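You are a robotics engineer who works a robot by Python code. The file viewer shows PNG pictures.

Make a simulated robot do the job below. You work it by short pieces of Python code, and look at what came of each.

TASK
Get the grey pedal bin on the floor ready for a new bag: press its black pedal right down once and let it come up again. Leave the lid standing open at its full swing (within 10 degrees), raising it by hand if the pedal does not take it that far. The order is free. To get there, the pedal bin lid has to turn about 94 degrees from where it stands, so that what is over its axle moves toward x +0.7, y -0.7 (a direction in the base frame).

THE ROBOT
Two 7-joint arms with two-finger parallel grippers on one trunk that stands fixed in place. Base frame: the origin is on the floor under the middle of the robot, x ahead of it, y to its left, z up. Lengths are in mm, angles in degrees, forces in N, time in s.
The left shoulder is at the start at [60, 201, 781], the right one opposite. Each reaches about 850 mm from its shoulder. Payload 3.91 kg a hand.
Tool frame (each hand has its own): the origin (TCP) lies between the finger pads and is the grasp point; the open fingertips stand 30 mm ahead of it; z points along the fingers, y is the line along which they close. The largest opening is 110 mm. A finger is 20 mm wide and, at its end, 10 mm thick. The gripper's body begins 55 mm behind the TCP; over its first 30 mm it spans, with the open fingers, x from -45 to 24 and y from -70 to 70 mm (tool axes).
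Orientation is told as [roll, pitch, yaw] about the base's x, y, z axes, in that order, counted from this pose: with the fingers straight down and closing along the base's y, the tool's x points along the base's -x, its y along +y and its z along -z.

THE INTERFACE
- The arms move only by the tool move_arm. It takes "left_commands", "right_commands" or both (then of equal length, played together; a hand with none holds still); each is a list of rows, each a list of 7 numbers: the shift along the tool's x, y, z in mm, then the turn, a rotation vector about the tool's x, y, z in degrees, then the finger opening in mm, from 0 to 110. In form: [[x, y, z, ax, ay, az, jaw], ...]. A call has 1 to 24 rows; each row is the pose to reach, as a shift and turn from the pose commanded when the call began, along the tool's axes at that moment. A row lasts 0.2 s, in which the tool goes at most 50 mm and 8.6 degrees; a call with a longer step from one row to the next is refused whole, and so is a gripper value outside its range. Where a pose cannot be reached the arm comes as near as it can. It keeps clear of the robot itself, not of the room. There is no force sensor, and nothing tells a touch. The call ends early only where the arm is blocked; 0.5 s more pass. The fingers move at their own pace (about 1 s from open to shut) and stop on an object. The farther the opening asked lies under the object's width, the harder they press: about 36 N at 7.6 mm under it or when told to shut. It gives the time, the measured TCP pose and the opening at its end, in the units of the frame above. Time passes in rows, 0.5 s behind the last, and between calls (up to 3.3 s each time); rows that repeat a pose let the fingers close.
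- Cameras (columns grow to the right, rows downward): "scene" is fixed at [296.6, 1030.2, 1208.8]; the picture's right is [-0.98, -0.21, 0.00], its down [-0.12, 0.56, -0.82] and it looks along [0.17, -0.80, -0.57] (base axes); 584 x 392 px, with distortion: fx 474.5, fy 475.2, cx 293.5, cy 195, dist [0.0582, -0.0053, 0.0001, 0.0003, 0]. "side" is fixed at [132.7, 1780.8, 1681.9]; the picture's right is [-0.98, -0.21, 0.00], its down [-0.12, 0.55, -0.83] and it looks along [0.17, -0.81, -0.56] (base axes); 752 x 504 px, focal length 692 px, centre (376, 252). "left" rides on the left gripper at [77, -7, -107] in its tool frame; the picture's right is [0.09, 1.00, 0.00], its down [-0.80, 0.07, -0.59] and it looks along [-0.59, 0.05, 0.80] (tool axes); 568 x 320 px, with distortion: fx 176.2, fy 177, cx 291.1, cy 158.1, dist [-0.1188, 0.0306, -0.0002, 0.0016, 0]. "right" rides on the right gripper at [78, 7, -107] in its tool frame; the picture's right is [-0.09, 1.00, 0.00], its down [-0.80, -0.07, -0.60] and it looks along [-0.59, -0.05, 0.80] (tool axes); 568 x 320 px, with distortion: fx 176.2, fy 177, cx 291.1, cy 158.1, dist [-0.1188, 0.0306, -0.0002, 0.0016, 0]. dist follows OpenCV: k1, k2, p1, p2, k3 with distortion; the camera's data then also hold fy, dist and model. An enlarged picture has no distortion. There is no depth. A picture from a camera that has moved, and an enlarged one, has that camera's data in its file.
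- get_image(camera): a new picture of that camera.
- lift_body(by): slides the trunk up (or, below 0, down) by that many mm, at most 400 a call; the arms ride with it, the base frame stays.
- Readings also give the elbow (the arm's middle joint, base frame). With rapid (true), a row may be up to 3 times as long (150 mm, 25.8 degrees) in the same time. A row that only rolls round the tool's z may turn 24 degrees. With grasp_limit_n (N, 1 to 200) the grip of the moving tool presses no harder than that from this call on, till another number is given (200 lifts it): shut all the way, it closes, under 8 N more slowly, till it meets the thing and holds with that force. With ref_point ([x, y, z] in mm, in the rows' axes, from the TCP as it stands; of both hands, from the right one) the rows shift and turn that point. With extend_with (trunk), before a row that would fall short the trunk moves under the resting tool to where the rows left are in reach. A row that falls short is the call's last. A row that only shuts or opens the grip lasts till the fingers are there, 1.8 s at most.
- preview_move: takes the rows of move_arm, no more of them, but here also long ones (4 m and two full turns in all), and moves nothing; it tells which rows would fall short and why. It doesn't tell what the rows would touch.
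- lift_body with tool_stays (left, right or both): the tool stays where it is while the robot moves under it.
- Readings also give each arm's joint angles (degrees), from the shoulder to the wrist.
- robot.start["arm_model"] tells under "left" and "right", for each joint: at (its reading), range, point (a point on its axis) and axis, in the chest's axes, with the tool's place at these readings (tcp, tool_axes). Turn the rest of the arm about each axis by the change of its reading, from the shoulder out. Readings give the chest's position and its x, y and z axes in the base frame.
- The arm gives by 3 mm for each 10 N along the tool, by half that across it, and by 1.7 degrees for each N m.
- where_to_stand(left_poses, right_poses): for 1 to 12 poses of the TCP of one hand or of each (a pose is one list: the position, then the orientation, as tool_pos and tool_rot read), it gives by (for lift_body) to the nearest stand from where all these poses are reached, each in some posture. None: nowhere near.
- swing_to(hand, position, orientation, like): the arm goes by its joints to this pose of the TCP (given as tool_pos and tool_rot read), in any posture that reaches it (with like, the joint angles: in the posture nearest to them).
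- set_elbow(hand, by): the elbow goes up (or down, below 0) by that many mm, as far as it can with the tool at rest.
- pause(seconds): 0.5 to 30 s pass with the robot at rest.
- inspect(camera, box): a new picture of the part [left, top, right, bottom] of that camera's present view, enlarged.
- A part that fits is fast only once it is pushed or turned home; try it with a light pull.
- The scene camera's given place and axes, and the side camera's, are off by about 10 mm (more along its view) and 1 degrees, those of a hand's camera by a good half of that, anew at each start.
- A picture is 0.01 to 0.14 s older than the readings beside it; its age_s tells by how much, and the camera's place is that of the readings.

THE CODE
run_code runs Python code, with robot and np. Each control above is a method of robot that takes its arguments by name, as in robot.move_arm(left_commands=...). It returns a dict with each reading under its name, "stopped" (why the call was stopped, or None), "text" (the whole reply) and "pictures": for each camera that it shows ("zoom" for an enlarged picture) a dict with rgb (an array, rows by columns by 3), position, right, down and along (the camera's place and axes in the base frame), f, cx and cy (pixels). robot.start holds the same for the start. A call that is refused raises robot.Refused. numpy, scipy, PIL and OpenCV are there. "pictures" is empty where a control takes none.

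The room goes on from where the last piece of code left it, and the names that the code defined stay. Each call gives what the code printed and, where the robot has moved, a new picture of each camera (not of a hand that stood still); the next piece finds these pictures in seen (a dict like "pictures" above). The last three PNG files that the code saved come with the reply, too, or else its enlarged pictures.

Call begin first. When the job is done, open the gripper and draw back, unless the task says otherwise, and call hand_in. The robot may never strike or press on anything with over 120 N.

Request:
begin()

```text
The code runs in /workdir/runs/start0.
time: 0.0
left_tool_pos: [513.6, 261.8, 771.7]
left_tool_rot: [0.0, 0.1, 0.0]
left_grip_width: 110.0
left_joint angles: [-7.4, 27.4, -8.9, 80.4, -16.7, 73.0, 4.4]
left_elbow: [214.8, 284.3, 1069.0]
right_tool_pos: [433.9, -94.3, 832.7]
right_tool_rot: [0.1, 0.1, 0.1]
right_grip_width: 110.1
right_joint angles: [-31.0, 21.8, -5.7, 88.4, -16.3, 79.1, 29.9]
right_elbow: [168.7, -247.4, 1102.1]
trunk travel left (down, up): [-225.0, 365.0]
chest position: [1.0, 0.3, 781.6]
chest axes: [[1.0, 0.0, -0.0019], [0.0, 1.0, -0.0003], [0.0019, 0.0003, 1.0]]
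at 0 s; pictures: scene, right, left, side
```

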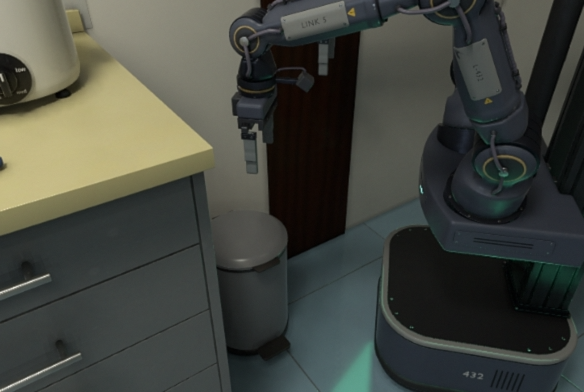

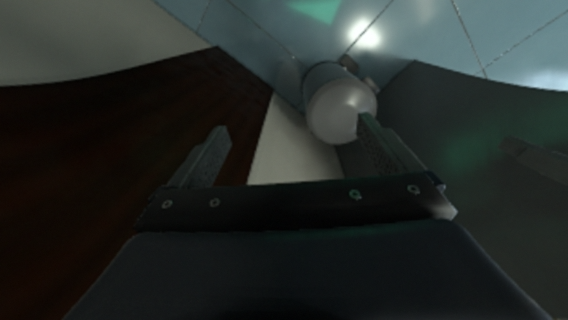

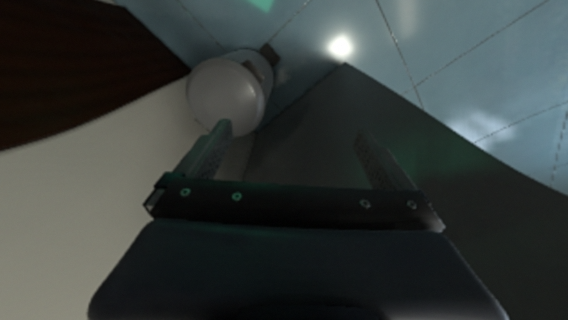

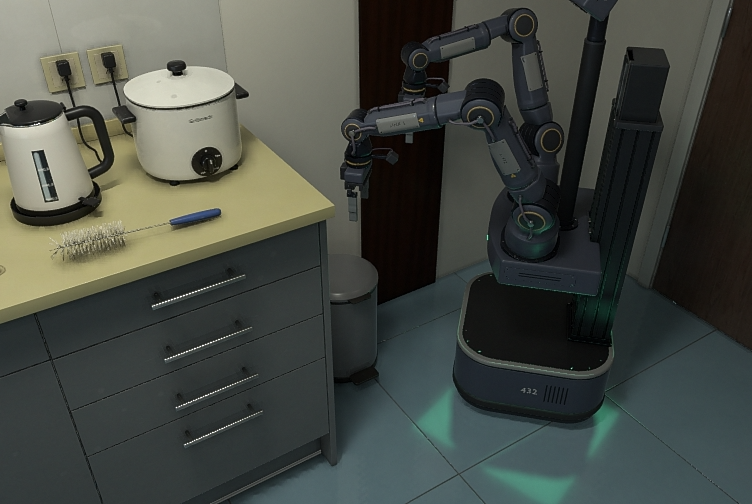

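```python
import json
print(robot.start.keys())
print(robot.start['arm_model'])
for k,v in robot.start['pictures'].items():
    print(k,{a:b for a,b in v.items() if a!='rgb'})
z1=robot.inspect(camera='scene',box=[190,190,340,380])
z2=robot.inspect(camera='side',box=[300,235,420,400])
z3=robot.inspect(camera='left',box=[165,20,305,150])
print(z1['text'])
```

```text
dict_keys(['stopped', 'text', 'time', 'left_tool_pos', 'left_tool_rot', 'left_grip_width', 'left_joint angles', 'left_elbow', 'right_tool_pos', 'right_tool_rot', 'right_grip_width', 'right_joint angles', 'right_elbow', 'trunk travel left (down, up)', 'chest position', 'chest axes', 'pictures', 'arm_model'])
{'left': {'at': [-7.4, 27.35, -8.94, 80.38, -16.71, 73.0, 4.43], 'range': [[-129.0, 129.0], [-84.0, 118.0], [-147.0, 147.0], [2.0, 152.0], [-164.0, 164.0], [-115.0, 115.0], [-172.0, 172.0]], 'point': [[58.8, 146.0, -150.8], [58.5, 201.1, 0.4], [104.5, 226.4, 87.2], [212.0, 285.2, 289.6], [307.2, 277.8, 260.7], [509.7, 262.2, 199.2], [509.9, 262.2, 129.2]], 'axis': [[-0.0018, 0.3426, 0.9395], [0.1295, 0.9317, -0.3395], [-0.454, -0.2487, -0.8556], [-0.0091, 0.9615, -0.2746], [-0.9543, 0.0737, 0.2897], [0.0772, 0.997, 0.0005], [-0.0028, -0.0003, 1.0]], 'slides': [False, False, False, False, False, False, False], 'tcp': [510.3, 262.2, -5.8], 'tool_axes': [[-1.0, 0.0, -0.0028], [0.0, 1.0, 0.0003], [0.0028, 0.0003, -1.0]]}, 'right': {'at': [-30.96, 21.81, -5.65, 88.43, -16.25, 79.14, 29.91], 'range': [[-129.0, 129.0], [-84.0, 118.0], [-147.0, 147.0], [2.0, 152.0], [-164.0, 164.0], [-115.0, 115.0], [-172.0, 172.0]], 'point': [[58.8, -146.4, -150.9], [58.5, -201.7, 0.3], [90.6, -215.8, 95.4], [165.6, -248.7, 317.4], [250.6, -199.8, 298.9], [431.3, -95.9, 259.5], [431.5, -95.8, 189.5]], 'axis': [[0.0018, 0.3432, -0.9393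], [-0.515, 0.8055, 0.2933], [0.3168, -0.1392, 0.9382], [-0.434, 0.8583, 0.2738], [0.8518, 0.4899, -0.1857], [-0.4988, 0.8667, -0.0012], [0.0029, 0.0003, -1.0]], 'slides': [False, False, False, False, False, False, False], 'tcp': [431.9, -95.8, 54.5], 'tool_axes': [[-1.0, -0.0001, -0.0029], [-0.0001, 1.0, 0.0003], [0.0029, 0.0003, -1.0]]}}
scene {'position': array([ 296.6, 1030.2, 1208.8]), 'right': array([-0.9783, -0.2074,  0.    ]), 'down': array([-0.1185,  0.5589, -0.8207]), 'along': array([ 0.1702, -0.8029, -0.5713]), 'f': 474.5, 'cx': 293.5, 'cy': 195.0, 'fy': 475.2, 'dist': array([ 0.0582, -0.0053,  0.0001,  0.0003,  0.    ]), 'model': 'radial', 'age_s': 0.038}
right {'position': array([358.2, -87.6, 939.9]), 'right': array([ 0.0884,  0.9961, -0.0012]), 'down': array([ 0.8013, -0.0703,  0.594 ]), 'along': array([ 0.5916, -0.0535, -0.8044]), 'f': 176.2, 'cx': 291.1, 'cy': 158.1, 'fy': 177.0, 'dist': array([-0.1188,  0.0306, -0.0002,  0.0016,  0.    ]), 'model': 'radial', 'age_s': 0.051}
left {'position': array([435.4, 254.6, 880.1]), 'right': array([-0.0883,  0.9961, -0.0014]), 'down': array([0.802 , 0.0719, 0.5929]), 'along': array([ 0.5907,  0.0512, -0.8052]), 'f': 176.2, 'cx': 291.1, 'cy': 158.1, 'fy': 177.0, 'dist': array([-0.1188,  0.0306, -0.0002,  0.0016,  0.    ]), 'model': 'radial', 'age_s': 0.042}
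side {'position': array([ 132.7, 1780.8, 1681.9]), 'right': array([-0.9775, -0.211 ,  0.    ]), 'down': array([-0.118 ,  0.5464, -0.8292]), 'along': array([ 0.175 , -0.8105, -0.559 ]), 'f': 692.4, 'cx': 376.0, 'cy': 252.0, 'age_s': 0.047}
2.08 times; it has an f, cx and cy of its own
at 0 s; pictures: 002_zoom.png, 003_zoom.png, 004_zoom.png
```

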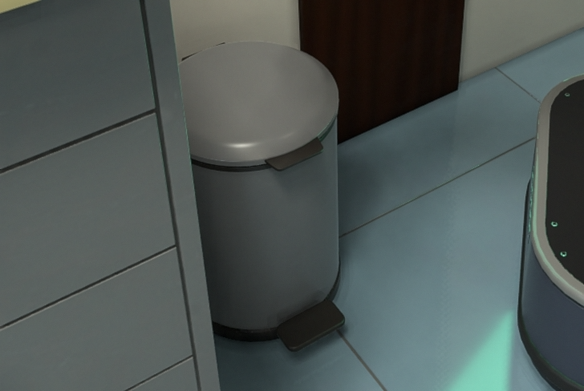

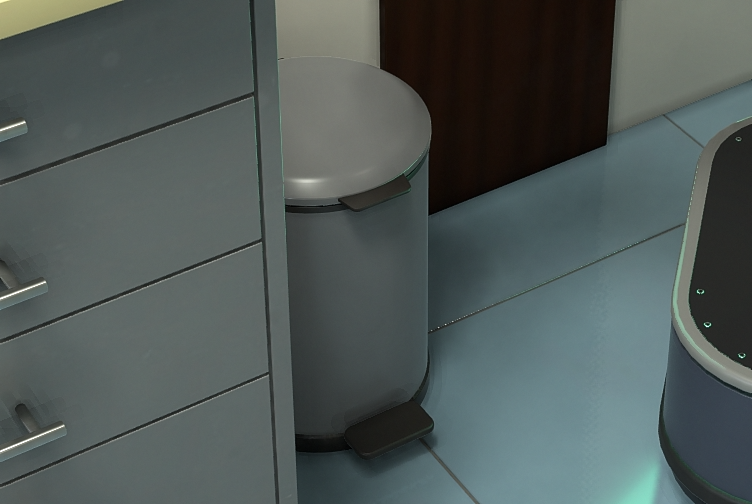

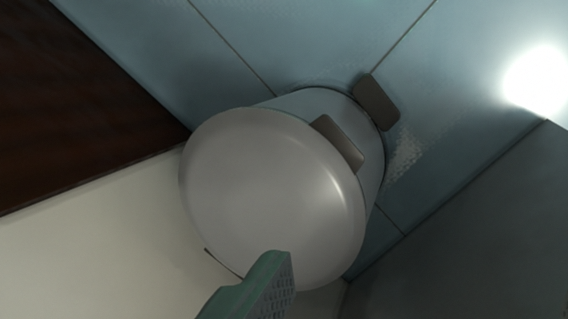

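```python
import cv2
from PIL import Image
from scipy.spatial.transform import Rotation as Rot
np.set_printoptions(precision=1,suppress=True)
def ray(p,u,v):
    fx=p['f'];fy=p.get('fy',fx)
    if 'dist' in p and p['dist'] is not None:
        K=np.array([[fx,0,p['cx']],[0,fy,p['cy']],[0,0,1]])
        x,y=cv2.undistortPointsIter(np.array([[[u,v]]],float),K,np.array(p['dist']),None,None,(3,100,1e-9))[0,0]
    else: x=(u-p['cx'])/fx;y=(v-p['cy'])/fy
    d=np.array(p['along'])+x*np.array(p['right'])+y*np.array(p['down'])
    return np.array(p['position'],float),d/np.linalg.norm(d)
def tri(*obs):
    A=np.zeros((3,3));b=np.zeros(3);rs=[]
    for p,u,v in obs:
        o,d=ray(p,u,v);M=np.eye(3)-np.outer(d,d);A+=M;b+=M@o;rs.append((o,M))
    X=np.linalg.solve(A,b)
    return X,np.array([np.linalg.norm(M@(X-o)) for o,M in rs])
def onz(p,u,v,z):
    o,d=ray(p,u,v);return o+d*(z-o[2])/d[2]
def proj(p,X):
    d=np.array(X,float)-p['position'];x=d@p['right']/(d@p['along']);y=d@p['down']/(d@p['along'])
    if 'dist' in p and p['dist'] is not None:
        k1,k2,p1,p2,k3=p['dist'];r=x*x+y*y;s=1+k1*r+k2*r*r+k3*r**3
        x,y=x*s+2*p1*x*y+p2*(r+2*x*x),y*s+p1*(r+2*y*y)+2*p2*x*y
    return np.array([p['cx']+p['f']*x,p['cy']+p.get('fy',p['f'])*y])
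Z1,Z2,Z3=[z['pictures']['zoom'] for z in (z1,z2,z3)]
z4=robot.inspect(camera='right',box=[285,35,405,155]);Z4=z4['pictures']['zoom']
for Z in (Z1,Z2,Z3,Z4): print({a:b for a,b in Z.items() if a!='rgb'})
```

```text
{'position': array([ 296.6, 1030.2, 1208.8]), 'right': array([-1. , -0.2,  0. ]), 'down': array([-0.1,  0.6, -0.8]), 'along': array([ 0.2, -0.8, -0.6]), 'f': 987.6, 'cx': 351.0, 'cy': 10.2, 'age_s': 0.038}
{'position': array([ 132.7, 1780.8, 1681.9]), 'right': array([-1. , -0.2,  0. ]), 'down': array([-0.1,  0.5, -0.8]), 'along': array([ 0.2, -0.8, -0.6]), 'f': 2114.9, 'cx': 424.9, 'cy': 51.9, 'age_s': 0.047}
{'position': array([435.4, 254.6, 880.1]), 'right': array([-0.1,  1. , -0. ]), 'down': array([0.8, 0.1, 0.6]), 'along': array([ 0.6,  0.1, -0.8]), 'f': 384.4, 'cx': 422.9, 'cy': 336.7, 'age_s': 0.042}
{'position': array([358.2, -87.6, 939.9]), 'right': array([ 0.1,  1. , -0. ]), 'down': array([ 0.8, -0.1,  0.6]), 'along': array([ 0.6, -0.1, -0.8]), 'f': 427.2, 'cx': 140.5, 'cy': 326.4, 'age_s': 0.051}
at 0 s; pictures: 005_zoom.png
```

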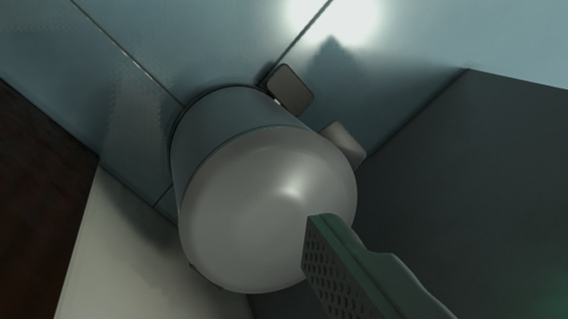

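```python
S=robot.start['pictures']
print('pedal A',tri((Z1,345,319),(Z2,434,423),(Z3,368,73),(Z4,285,63)))
print('pedal B',tri((Z1,292,347),(Z2,364,455),(Z3,401,116),(Z4,315,97)))
print('tab A',tri((Z1,323,148),(Z2,411,187),(Z3,326,114),(Z4,337,121)))
print('tab B',tri((Z1,277,169),(Z2,357,209),(Z3,365,160),(Z4,366,155)))
print('hinge A',tri((Z1,224,42),(Z3,204,250),(Z4,190,266)))
print('cab floor corner',tri((Z3,547,120),(Z4,467,68)), onz(S['side'],335,465,0))
print('cab back floor',onz(Z3,348,283,0))
print('wall corner', tri((Z3,192,133),(Z4,100,157)))
print('counter corner', tri((S['scene'],213,149),(S['side'],335,205)))
print('counter corner low', tri((S['scene'],214,166),(S['side'],335,217)))
print('counter back', onz(S['scene'],85,32,900),onz(S['side'],241,124,900))
print('door floor',onz(Z1,340,144,0),onz(Z1,458,91,0),onz(Z2,430,215,0),onz(Z2,607,145,0))
for uv in [(376,330),(385,255),(400,228),(380,360),(430,390)]:
    print(uv,onz(S['scene'],*uv,250))
```

```text
pedal A (array([471.5, 159.2,  72.6]), array([18.8,  9.4,  2. , 19.2]))
pedal B (array([532. , 219.9,  71.4]), array([18.2,  9.9,  1.9, 21.2]))
tab A (array([502. , 144.9, 374.6]), array([18. , 11.2,  3.5, 15.8]))
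tab B (array([547.3, 190.1, 372.8]), array([19. , 12.1,  2.6, 16.5]))
hinge A (array([694.6, -41.1, 357.1]), array([16.4,  2.8, 14.1]))
cab floor corner (array([508.3, 509.3,  11.5]), array([11.1, 11.1])) [538.8 479.4   0. ]
cab back floor [927. 103.   0.]
wall corner (array([ 598.8, -194.9,   18.3]), array([5.2, 5.2]))
counter corner (array([471.4, 611.8, 968.2]), array([8.5, 8.5]))
counter corner low (array([463.8, 636. , 958.8]), array([5.2, 5.2]))
counter back [960.7  84.2 900. ] [879.3 103.4 900. ]
door floor [ 588.9 -253.7    0. ] [ 399.8 -445.9    0. ] [ 574.3 -295.1   -0. ] [ 374.6 -491.7    0. ]
(376, 330) [258.1 217.1 250. ]
(385, 255) [250.1 -67.7 250. ]
(400, 228) [ 209.8 -207.2  250. ]
(380, 360) [243.5 302.5 250. ]
(430, 390) [131.9 355.6 250. ]
at 0 s; pictures: none, as the robot has not moved
```

```python
R0=np.diag([-1.,1,-1])
def Rof(rpy): return Rot.from_euler('xyz',rpy,degrees=True).as_matrix()@R0
def rpyof(R): return Rot.from_matrix(R@R0).as_euler('xyz',degrees=True)
F=np.array([-1,1,0])/2**.5; Sd=np.array([1,1,0])/2**.5; UP=np.array([0,0,1.])
def W(s,f,z): return s*Sd+f*F+z*UP
def B(X): return np.array([X@Sd,X@F,X[2]])
last=robot.start
cmd={h:[np.array(last[h+'_tool_pos'],float),Rof(last[h+'_tool_rot']),110.] for h in('left','right')}
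def sync(r,hands=('left','right')):
    for h in hands:
        if h+'_tool_pos' in r: cmd[h][0]=np.array(r[h+'_tool_pos'],float);cmd[h][1]=Rof(r[h+'_tool_rot'])
def row(h,P,R,j):
    p0,r0,_=cmd[h]
    return list(r0.T@(P-p0))+list(Rot.from_matrix(r0.T@R).as_rotvec(degrees=True))+[float(j)]
def interp(p0,r0,P,R,step,astep):
    rv=Rot.from_matrix(r0.T@R).as_rotvec()
    n=int(max(1,np.ceil(np.linalg.norm(P-p0)/step),np.ceil(np.degrees(np.linalg.norm(rv))/astep)))
    return [(p0+(P-p0)*i/n,r0@Rot.from_rotvec(rv*i/n).as_matrix()) for i in range(1,n+1)]
def rep(r,h):
    p=np.array(r[h+'_tool_pos']);print(h,'t',r['time'],'pos',p,'sfz',B(p),'rot',r[h+'_tool_rot'],'err(sfz)',B(p-cmd[h][0]),'grip',r[h+'_grip_width'],'elbow',r[h+'_elbow'],'j',r[h+'_joint angles'],'stop',r['stopped'])
def play(h,poses,j=None,**kw):
    global last
    if j is None:j=cmd[h][2]
    for i in range(0,len(poses),24):
        ch=poses[i:i+24]
        r=robot.move_arm(**{h+'_commands':[row(h,P,R,j) for P,R in ch]},**kw);last=r
        cmd[h]=[ch[-1][0].copy(),ch[-1][1].copy(),j]
        rep(r,h)
        if r['stopped']:
            print(r['text']);sync(r,[h]);break
    return r
def go(h,P=None,R=None,j=None,step=30,astep=6,**kw):
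    p0,r0,_=cmd[h]
    P=p0 if P is None else np.array(P,float);R=r0 if R is None else R
    return play(h,interp(p0,r0,P,R,step,astep),j,**kw)
def Rtilt(t,yaw=-45):
    # tool x toward bin front; fingers lean toward the bin (-F) by t degrees
    return Rof([0,-t,yaw])
print(Rtilt(20))
print(robot.where_to_stand(left_poses=[list(W(489,-235,40))+list(rpyof(Rtilt(20))),list(W(489,-200,450))+list(rpyof(Rtilt(20)))])['text'])
print(robot.preview_move(left_commands=[row('left',W(489,-150,600),Rtilt(0),110)])['text'])
```

```text
[[-0.7  0.7  0.2]
 [ 0.7  0.7 -0.2]
 [-0.3  0.  -0.9]]
by: -200.0
every row is in reach
at 0 s; pictures: scene, side
```

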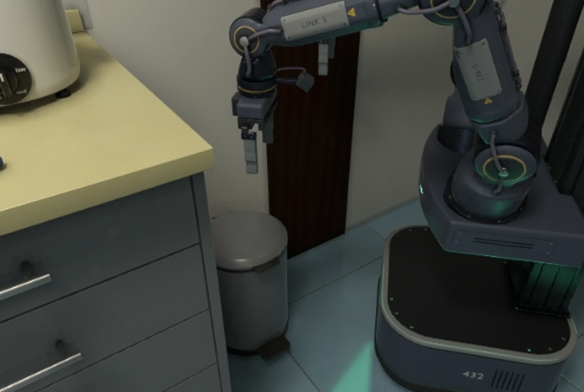

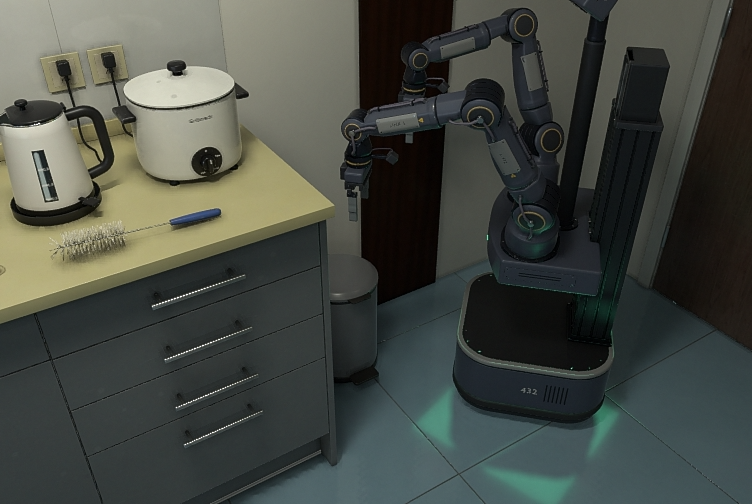

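```python
go('left',W(489,-170,772),Rtilt(0))
r=robot.lift_body(by=-210);print(r['text']);sync(r)
```

```text
left t 2.7 pos [466.  225.4 775.3] sfz [ 488.9 -170.1  775.3] rot [0.2, 0.1, -45.0] err(sfz) [-0.1 -0.1  3.3] grip 110.0 elbow [177.7, 296.7, 1083.7] j [-6.5, 20.6, -0.1, 92.2, -21.3, 70.8, -30.9] stop None
time: 5.8
left_tool_pos: [465.1, 225.0, 564.7]
left_tool_rot: [0.2, 0.1, -45.0]
left_grip_width: 110.0
left_joint angles: [-6.6, 20.5, -0.1, 92.4, -21.3, 70.6, -30.8]
left_elbow: [177.0, 293.9, 874.5]
right_tool_pos: [434.9, -96.1, 624.5]
right_tool_rot: [0.1, 0.1, 0.1]
right_grip_width: 110.1
right_joint angles: [-30.8, 21.8, -5.6, 88.5, -16.3, 79.0, 29.9]
right_elbow: [166.7, -251.4, 891.2]
trunk travel left (down, up): [-15.0, 575.0]
chest position: [0.3, 0.8, 572.3]
chest axes: [[1.0, 0.0, -0.0018], [0.0, 1.0, -0.0003], [0.0018, 0.0003, 1.0]]
at 6 s; pictures: scene, right, left, side
```

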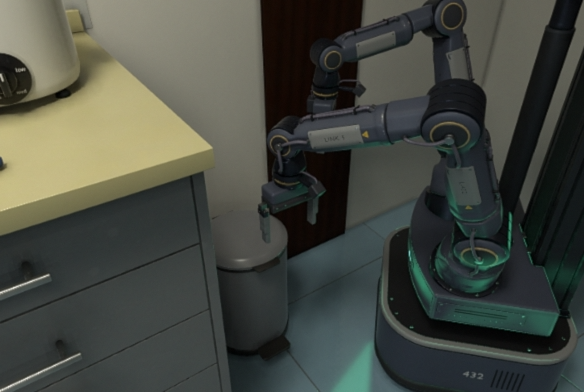

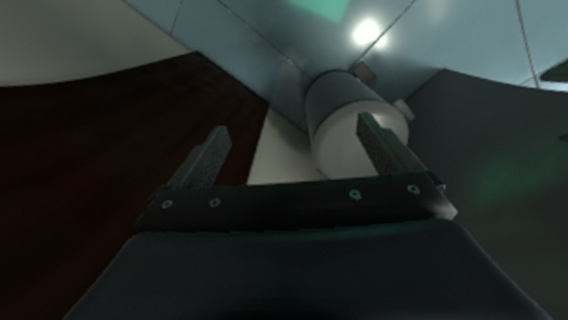

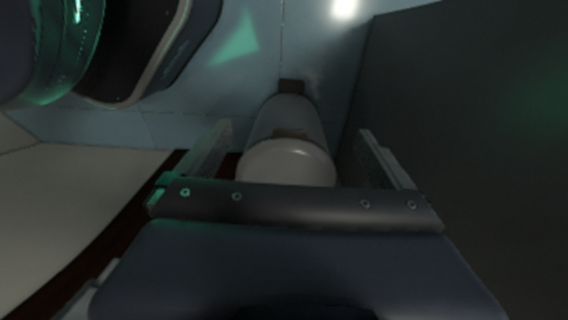

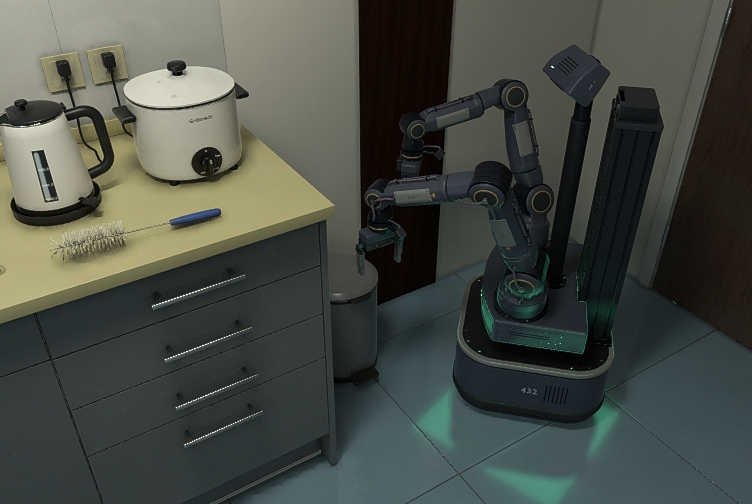

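```python
def snap(cam,box=None):
    if box is None: return robot.get_image(camera=cam)['pictures'][cam]
    return robot.inspect(camera=cam,box=box)['pictures']['zoom']
go('left',W(489,-190,500),Rtilt(15))
A1=snap('left',[200,20,380,200])
go('left',W(530,-120,400),Rtilt(25))
A2=snap('left',[170,10,370,210])
go('left',W(470,-150,250),Rtilt(20))
A3=snap('left',[200,10,400,210])
```

```text
left t 6.9 pos [480.  212.  500.2] sfz [ 489.3 -189.5  500.2] rot [0.0, -15.0, -45.0] err(sfz) [0.3 0.5 0.2] grip 110.0 elbow [184.6, 313.2, 866.2] j [1.4, 21.7, 1.7, 103.0, -13.8, 45.4, -37.9] stop None
left t 8.4 pos [461.3 293.1 399.6] sfz [ 533.4 -118.9  399.6] rot [-0.1, -25.1, -45.0] err(sfz) [ 3.4  1.1 -0.4] grip 110.0 elbow [200.2, 381.3, 826.1] j [31.1, 28.1, 11.0, 110.5, 0.0, 25.0, -70.3] stop None
left t 10.5 pos [439.5 227.6 250.9] sfz [ 471.7 -149.8  250.9] rot [-0.2, -20.0, -44.9] err(sfz) [1.7 0.2 0.9] grip 110.0 elbow [309.6, 356.4, 734.7] j [19.0, 52.2, -0.5, 112.7, -3.8, 0.1, -63.0] stop None
at 11 s; pictures: scene, left, side, 013_zoom.png, 015_zoom.png, 017_zoom.png
```

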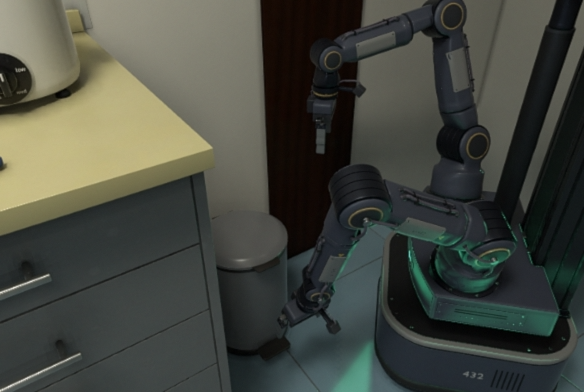

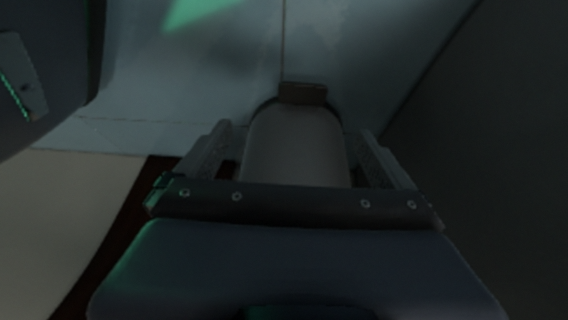

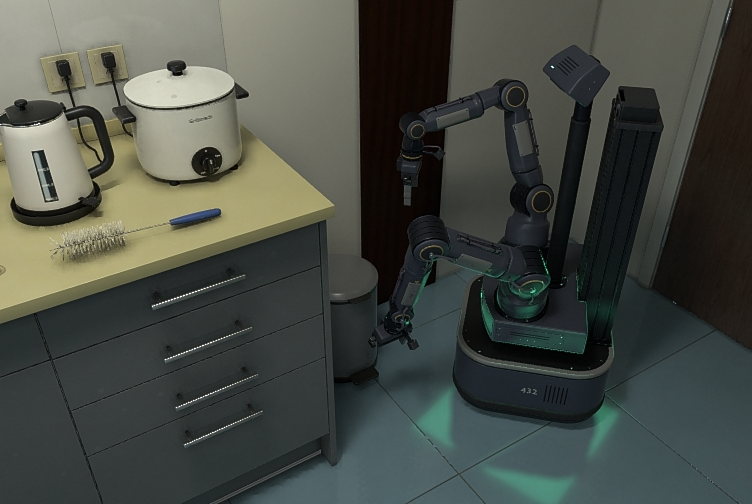

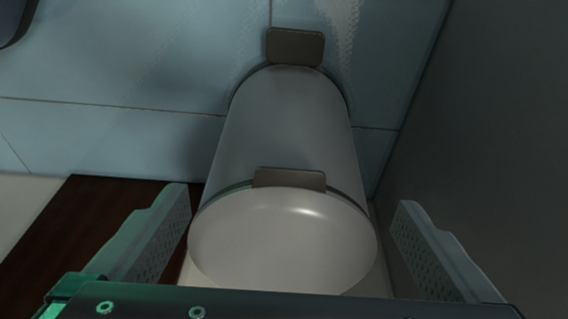

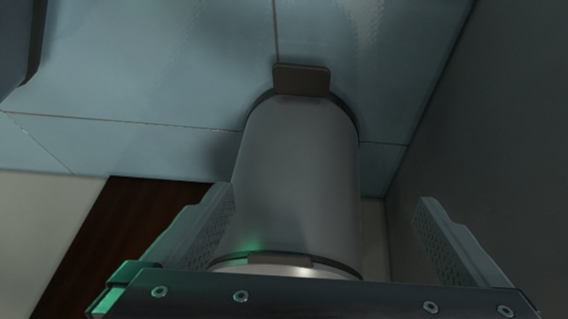

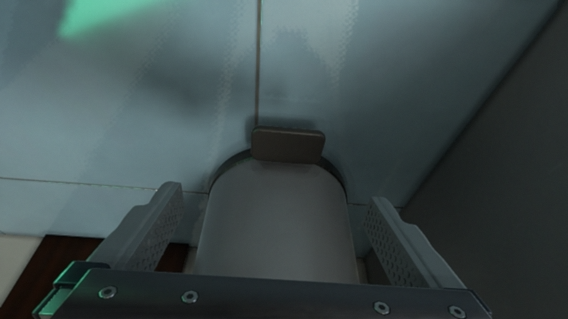

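```python
def T(n,*o):
    X,e=tri(*o);print(n,B(X),e);return X
T('pedA',(A1,267,27),(A2,273,63),(A3,252,127))
T('pedB',(A1,325,32),(A2,331,68),(A3,326,131))
T('pedA in',(A1,266,61),(A2,274,93),(A3,251,159))
T('pedB in',(A1,322,66),(A2,329,97),(A3,321,164))
T('tabA',(A1,256,167),(A2,249,253),(Z3,326,114))
T('tabB',(A1,325,171),(A2,311,256),(Z3,365,160))
T('tile x',(Z3,372,70),(A1,271,10))
print('cab floor',B(onz(A1,452,5,0)),B(onz(A1,398,130,0)),B(onz(A3,558,5,0)),B(onz(A3,405,205,0)))
print('door floor',B(onz(A1,72,174,0)),B(onz(A1,190,183,0)),B(onz(A2,110,176,0)),B(onz(A2,385,198,0)))
print(robot.preview_move(right_commands=[row('right',W(250,-330,520),Rof([0,-25,45]),110)])['text'])
```

```text
pedA [ 448.6 -230.1   36.2] [0.5 1.7 1.5]
pedB [ 540.6 -229.3   32.6] [0.9 1.1 0.4]
pedA in [ 448.2 -275.1   41.5] [0.1 0.9 0.9]
pedB in [ 543.4 -273.1   41.5] [1.  1.3 1. ]
tabA [ 460.1 -256.9  352.6] [2.7 3.  3.4]
tabB [ 526.6 -256.8  350.7] [2.  3.  3.1]
tile x [ 447.4 -219.9  -17. ] [3.6 3.6]
cab floor [ 734.6 -184.5    0. ] [ 730.6 -393.8    0. ] [730.  -99.4   0. ] [ 734.5 -385.1    0. ]
door floor [ -35.3 -587.5    0. ] [ 258.8 -585.4    0. ] [ -33.5 -585.7    0. ] [ 740.3 -582.7    0. ]
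every row is in reach
at 11 s; pictures: scene, side
```

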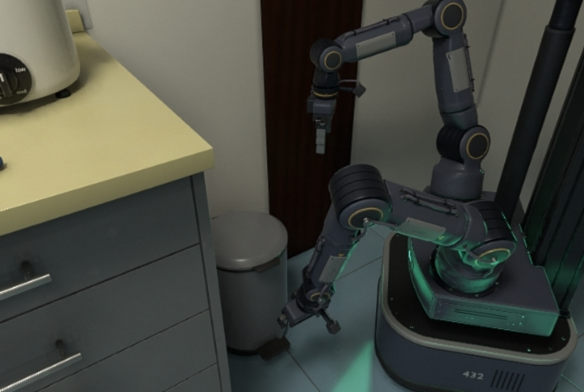

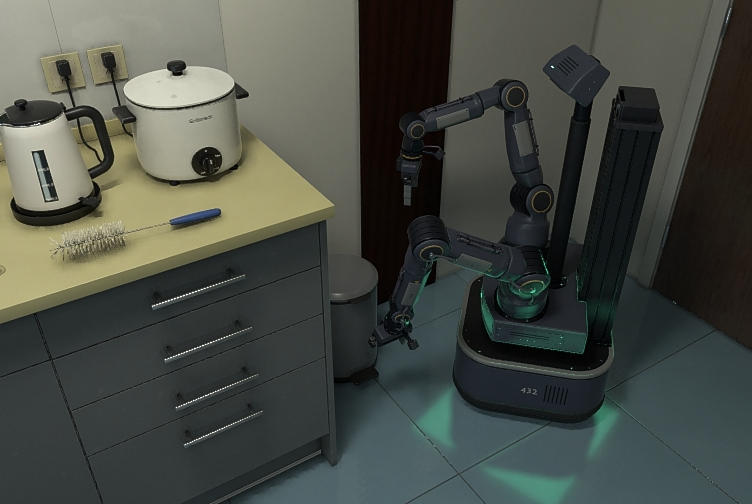

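```python
sync(last,['right']);print(cmd['right'])
go('right',W(250,-330,480),Rof([0,-20,45]))
C1=snap('right',[170,0,410,200])
```

```text
[array([435.2, -96.3, 623.4]), array([[-1., -0., -0.],
       [-0.,  1.,  0.],
       [ 0.,  0., -1.]]), 110.0]
right t 12.9 pos [408.2 -56.3 479.6] sfz [ 248.8 -328.5  479.6] rot [0.0, -20.0, 45.0] err(sfz) [-1.2  1.5 -0.4] grip 110.1 elbow [186.4, -259.9, 880.1] j [-21.1, 23.5, 1.9, 119.2, -24.2, 28.4, -4.2] stop None
at 13 s; pictures: scene, right, side, 022_zoom.png
```

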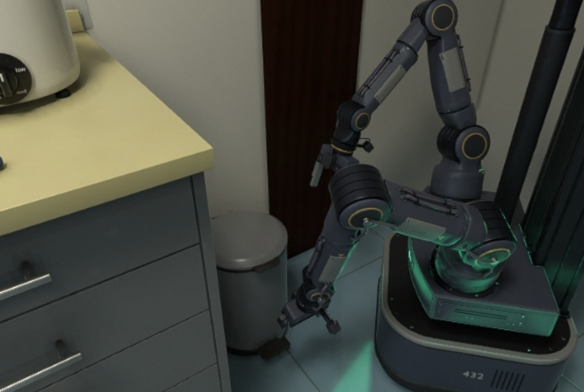

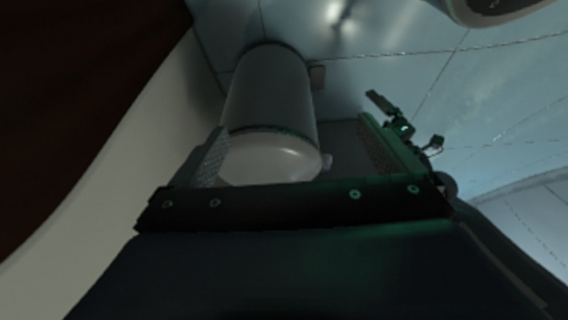

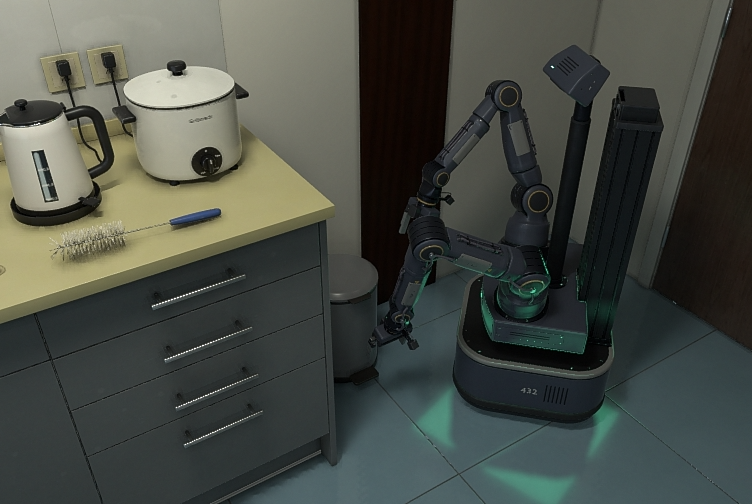

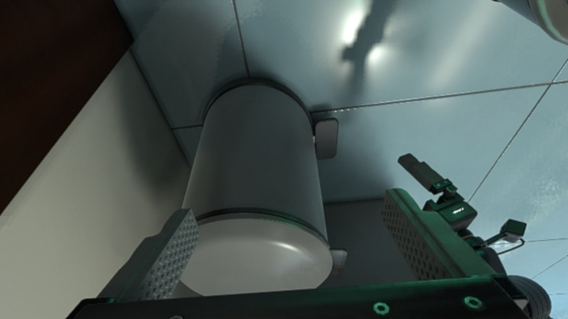

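```python
T('pedA',(A1,267,27),(A3,252,127),(C1,338,118))
T('pedB',(A1,325,32),(A3,326,131),(C1,338,158))
go('right',W(270,-390,470),Rof([0,-45,45]))
C2=snap('right',[190,0,400,190])
go('left',j=0)
```

```text
pedA [ 442.4 -229.9   25.9] [ 5.8  8.3 13.5]
pedB [ 534.6 -223.1   33.8] [ 7.2  6.6 13.6]
right t 14.4 pos [467.8 -83.7 469.5] sfz [ 271.6 -390.   469.5] rot [-0.2, -44.9, 45.0] err(sfz) [ 1.6  0.  -0.5] grip 110.1 elbow [214.0, -340.6, 839.1] j [14.7, 27.6, 23.7, 123.8, -22.0, -1.1, -25.0] stop None
left t 15.7 pos [439.3 227.4 250.5] sfz [ 471.4 -149.8  250.5] rot [-0.4, -20.0, -44.9] err(sfz) [1.4 0.2 0.5] grip 0.1 elbow [314.8, 352.8, 735.5] j [19.0, 52.3, -0.5, 112.5, -3.8, 0.4, -62.9] stop None
at 16 s; pictures: scene, right, left, side, 025_zoom.png
```

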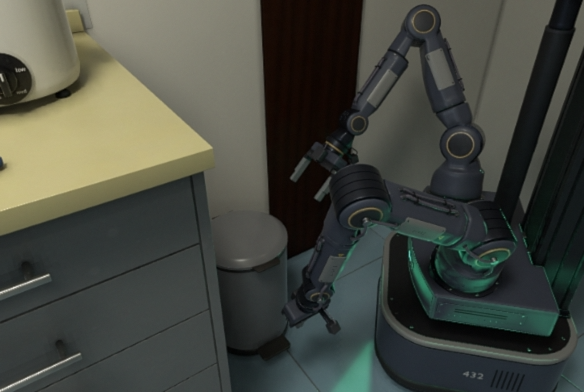

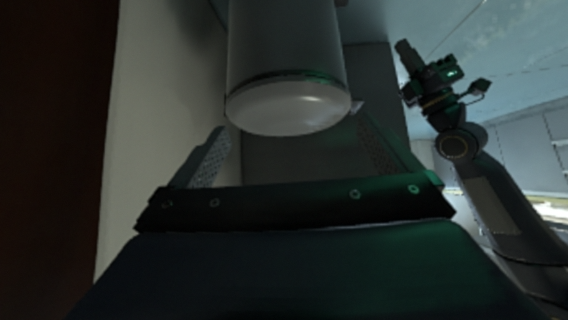

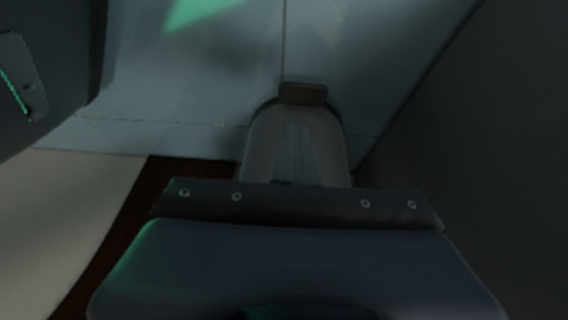

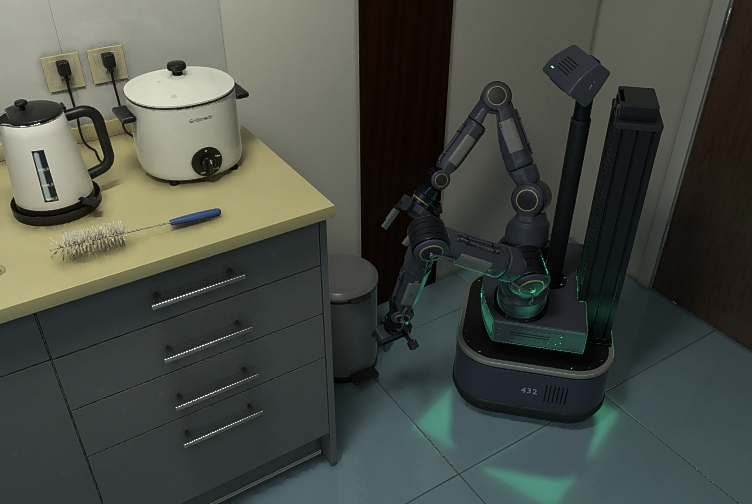

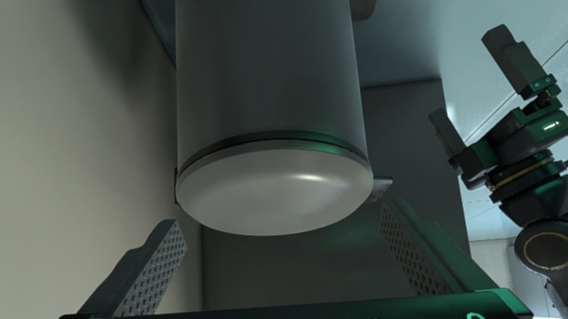

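```python
go('right',W(260,-350,470),Rof([0,-30,45]))
RP=Rtilt(28)
def tcp_for(edge,R,off=(10,0,30)): return edge-R@np.array(off,float)
go('left',tcp_for(W(495,-200,120),RP),RP)
go('left',tcp_for(W(495,-242,72),RP),RP,step=15)
D1=snap('left',[230,60,370,180]);D2=snap('right',[260,10,400,110]);D3=snap('scene',[230,300,330,375])
```

```text
right t 16.7 pos [433.1 -63.1 469.4] sfz [ 261.6 -350.9  469.4] rot [-0.2, -30.3, 45.2] err(sfz) [ 1.6 -0.9 -0.6] grip 110.1 elbow [192.6, -272.6, 874.8] j [-15.2, 24.2, 1.5, 122.5, -19.9, 13.2, -13.9] stop None
left t 18.0 pos [490.3 213.1 150.6] sfz [ 497.4 -196.   150.6] rot [-0.2, -28.0, -44.8] err(sfz) [ 2.4 -1.3 -0.6] grip 0.1 elbow [337.2, 392.5, 609.5] j [31.2, 72.4, 9.7, 94.8, -10.8, -3.8, -67.0] stop None
left t 19.4 pos [518.  181.5 102.2] sfz [ 494.6 -237.9  102.2] rot [-0.2, -28.0, -44.7] err(sfz) [-0.4 -1.2 -1. ] grip 0.1 elbow [358.2, 357.6, 564.6] j [27.0, 82.2, 8.9, 83.3, -9.8, -2.7, -65.5] stop None
at 19 s; pictures: scene, right, left, side, 031_zoom.png, 032_zoom.png, 033_zoom.png
```

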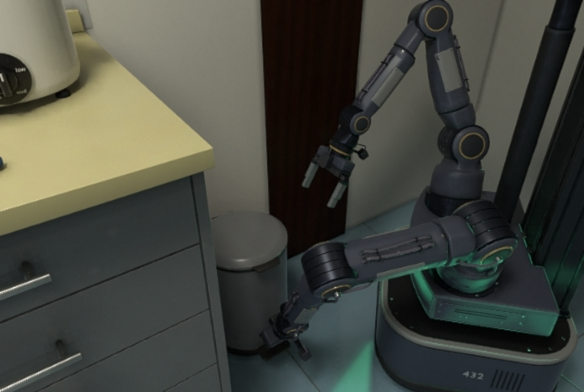

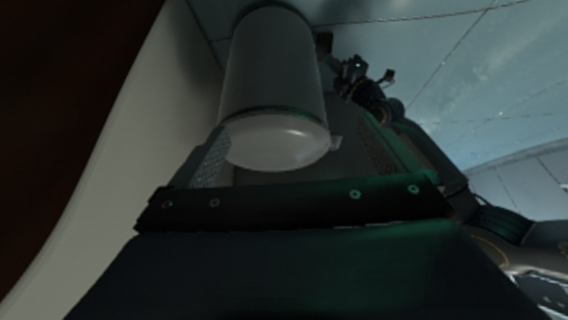

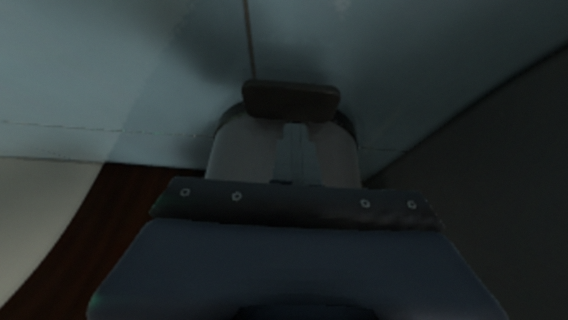

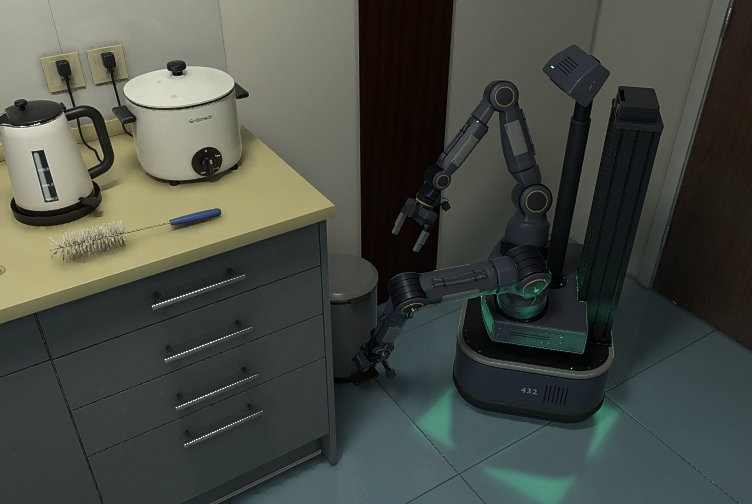

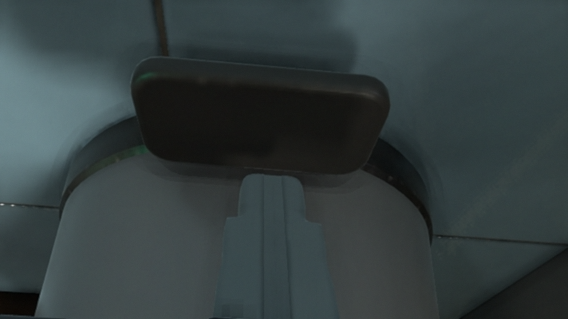

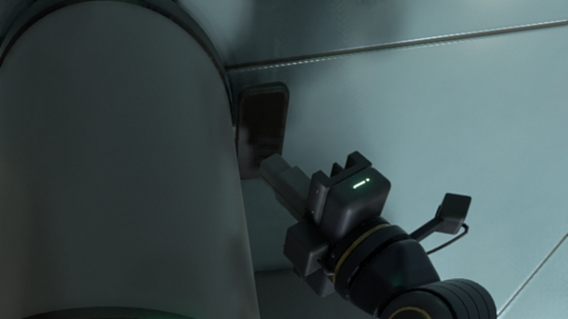

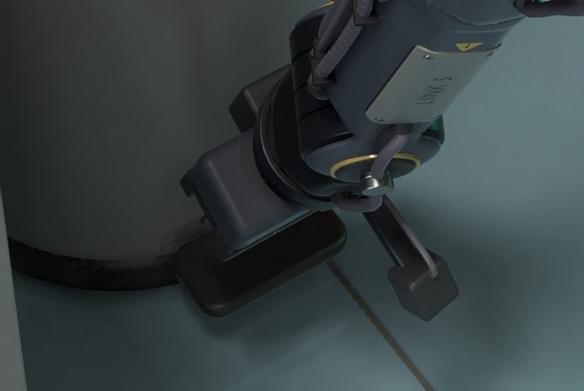

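```python
T('ped front mid',(A1,296,29.5),(A3,289,129),(D1,264,64))
T('ped back mid',(A1,294,63.5),(A3,286,161.5),(D1,257,169))
def edge_of(r,h='left',off=(10,0,30)):
    return B(np.array(r[h+'_tool_pos'])+Rof(r[h+'_tool_rot'])@np.array(off,float))
def sheet(ims,name,cols=3):
    h=max(i.shape[0] for i in ims);w=max(i.shape[1] for i in ims)
    rows=(len(ims)+cols-1)//cols
    o=np.zeros((rows*h,cols*w,3),np.uint8)
    for k,i in enumerate(ims): o[k//cols*h:k//cols*h+i.shape[0],k%cols*w:k%cols*w+i.shape[1]]=i
    Image.fromarray(o).save(name)
ims=[]
for z in (52,44,38):
    r=go('left',tcp_for(W(495,-242,z),RP),RP,step=4)
    print('  cmd',z,'edge',edge_of(r))
    ims+=[snap('left',[230,60,370,180])['rgb'],snap('scene',[180,150,340,375])['rgb']]
sheet(ims,'a.png',2)
```

```text
ped front mid [ 493.  -229.9   33.3] [0.8 1.2 1.6]
ped back mid [ 494.6 -273.4   44.1] [0.7 1.  1.5]
left t 20.8 pos [517.7 182.4  84.7] sfz [ 495.  -237.1   84.7] rot [-0.2, -28.1, -44.8] err(sfz) [ 0.  -0.3  1.5] grip 0.1 elbow [359.3, 357.6, 543.4] j [28.0, 85.3, 9.3, 80.1, -10.8, -2.4, -66.0] stop None
  cmd 52 edge [ 495.  -242.4   53.5]
left t 21.5 pos [518.5 182.   75.3] sfz [ 495.3 -237.9   75.3] rot [-0.2, -28.0, -44.7] err(sfz) [ 0.3 -1.2  0.1] grip 0.1 elbow [358.0, 356.4, 533.0] j [28.4, 86.8, 9.5, 78.5, -11.2, -2.2, -66.2] stop None
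  cmd 44 edge [ 495.3 -243.2   44.1]
left t 22.3 pos [518.6 182.2  73.8] sfz [ 495.5 -237.9   73.8] rot [-0.2, -28.3, -44.8] err(sfz) [ 0.5 -1.1  4.6] grip 0.1 elbow [357.4, 359.8, 532.1] j [28.8, 87.2, 9.7, 78.3, -11.6, -2.4, -66.4] stop None
  cmd 38 edge [ 495.5 -243.3   42.6]
at 22 s; pictures: scene, left, side, a.png
```

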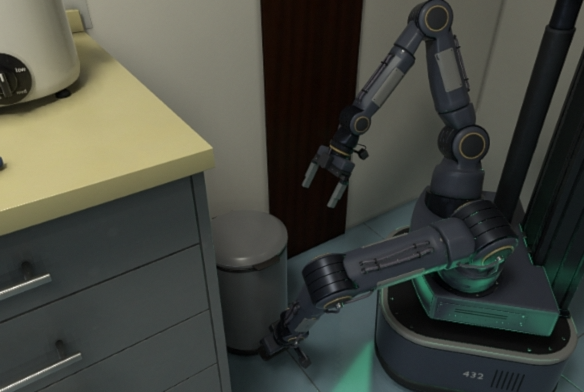

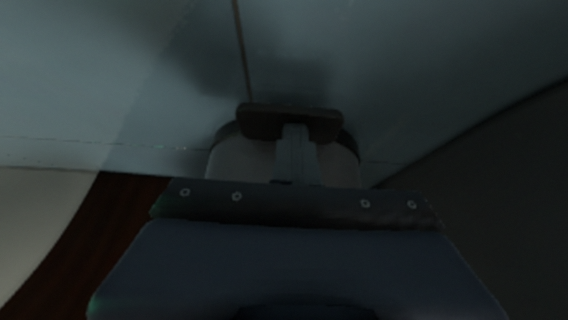

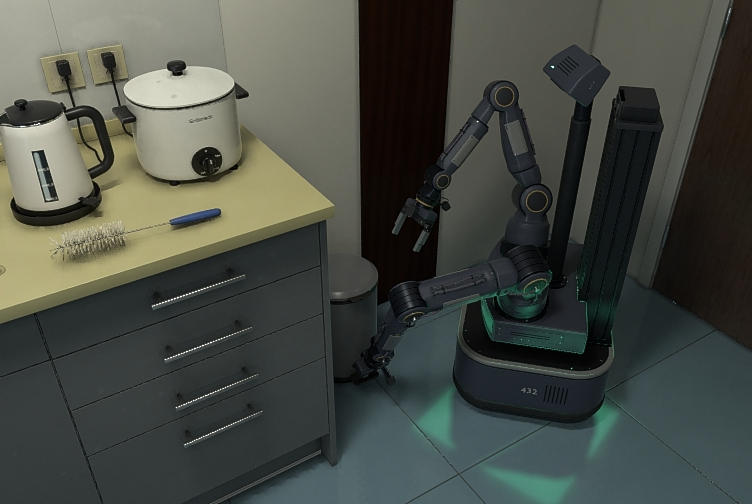

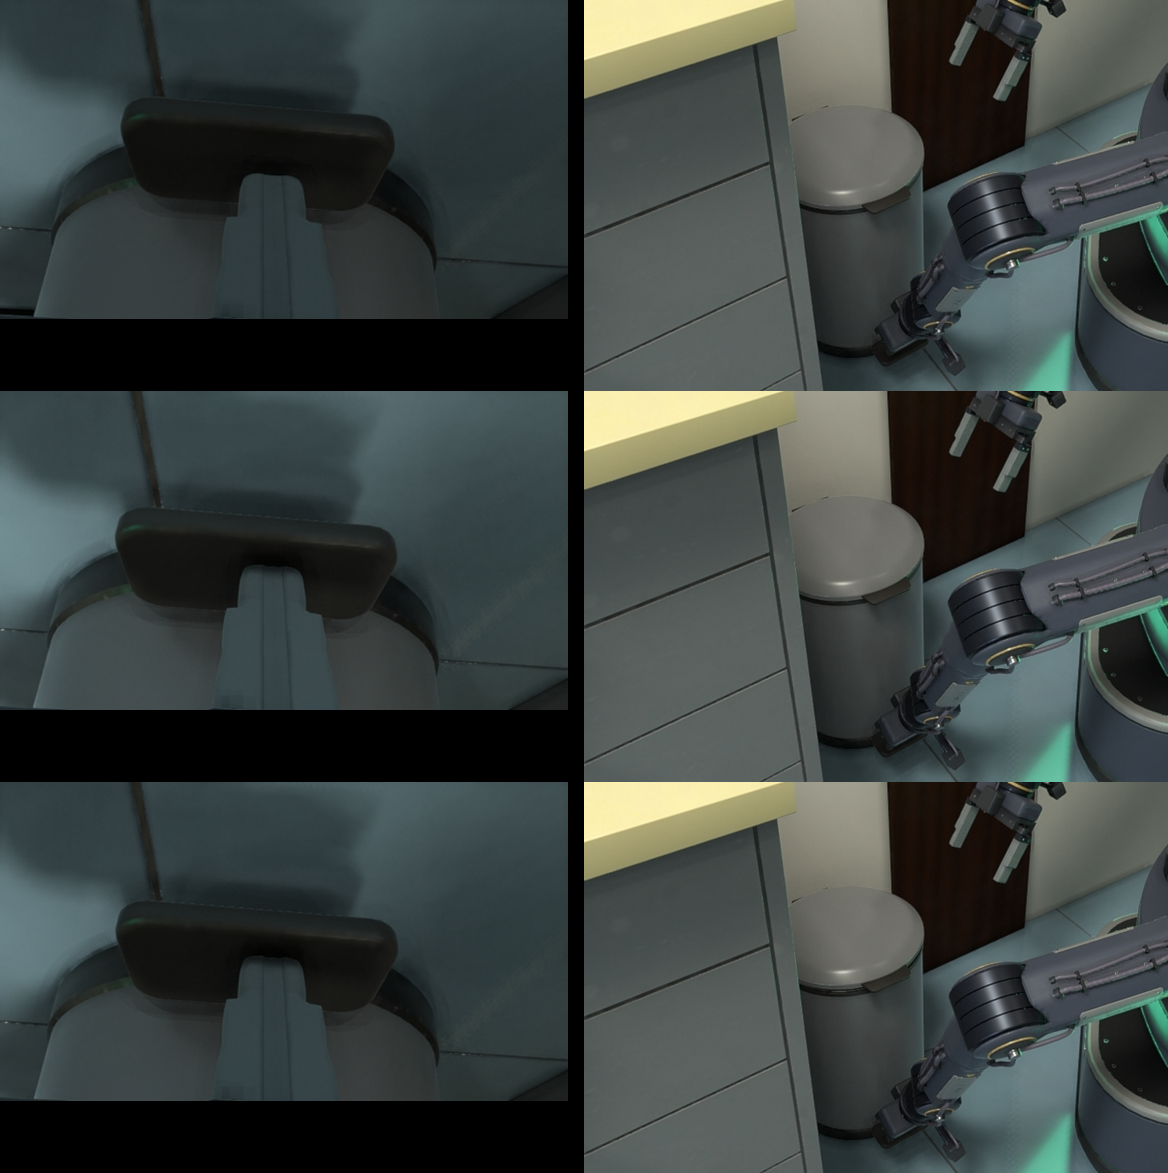

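```python
ims=[]
for z in (33,28,23):
    r=go('left',tcp_for(W(495,-242,z),RP),RP,step=2)
    e=edge_of(r);print('  cmd',z,'edge',e)
    ims+=[snap('left',[230,60,370,180])['rgb'],snap('scene',[180,120,340,375])['rgb']]
    if e[2]-z>11 or r['stopped']:break
sheet(ims,'a.png',2)
```

```text
left t 23.2 pos [517.8 182.8  68.6] sfz [ 495.4 -236.9   68.6] rot [-0.2, -28.2, -44.7] err(sfz) [ 0.4 -0.1  4.4] grip 0.1 elbow [355.3, 360.2, 526.4] j [29.1, 88.0, 9.9, 77.3, -11.9, -2.0, -66.5] stop None
  cmd 33 edge [ 495.3 -242.2   37.4]
left t 24.3 pos [519.3 181.5  64.3] sfz [ 495.5 -238.9   64.3] rot [-0.1, -28.3, -44.8] err(sfz) [ 0.5 -2.1  5.1] grip 0.1 elbow [356.7, 360.5, 521.8] j [29.4, 88.8, 10.1, 76.6, -12.2, -2.1, -66.7] stop None
  cmd 28 edge [ 495.5 -244.3   33.1]
left t 25.4 pos [518.1 181.9  58.1] sfz [ 495.  -237.7   58.1] rot [-0.1, -28.2, -44.7] err(sfz) [-0.  -1.   3.9] grip 0.1 elbow [352.8, 359.8, 514.4] j [29.7, 89.9, 10.2, 75.3, -12.5, -1.7, -66.9] stop None
  cmd 23 edge [ 495.  -243.1   26.9]
at 25 s; pictures: scene, left, side, a.png
```

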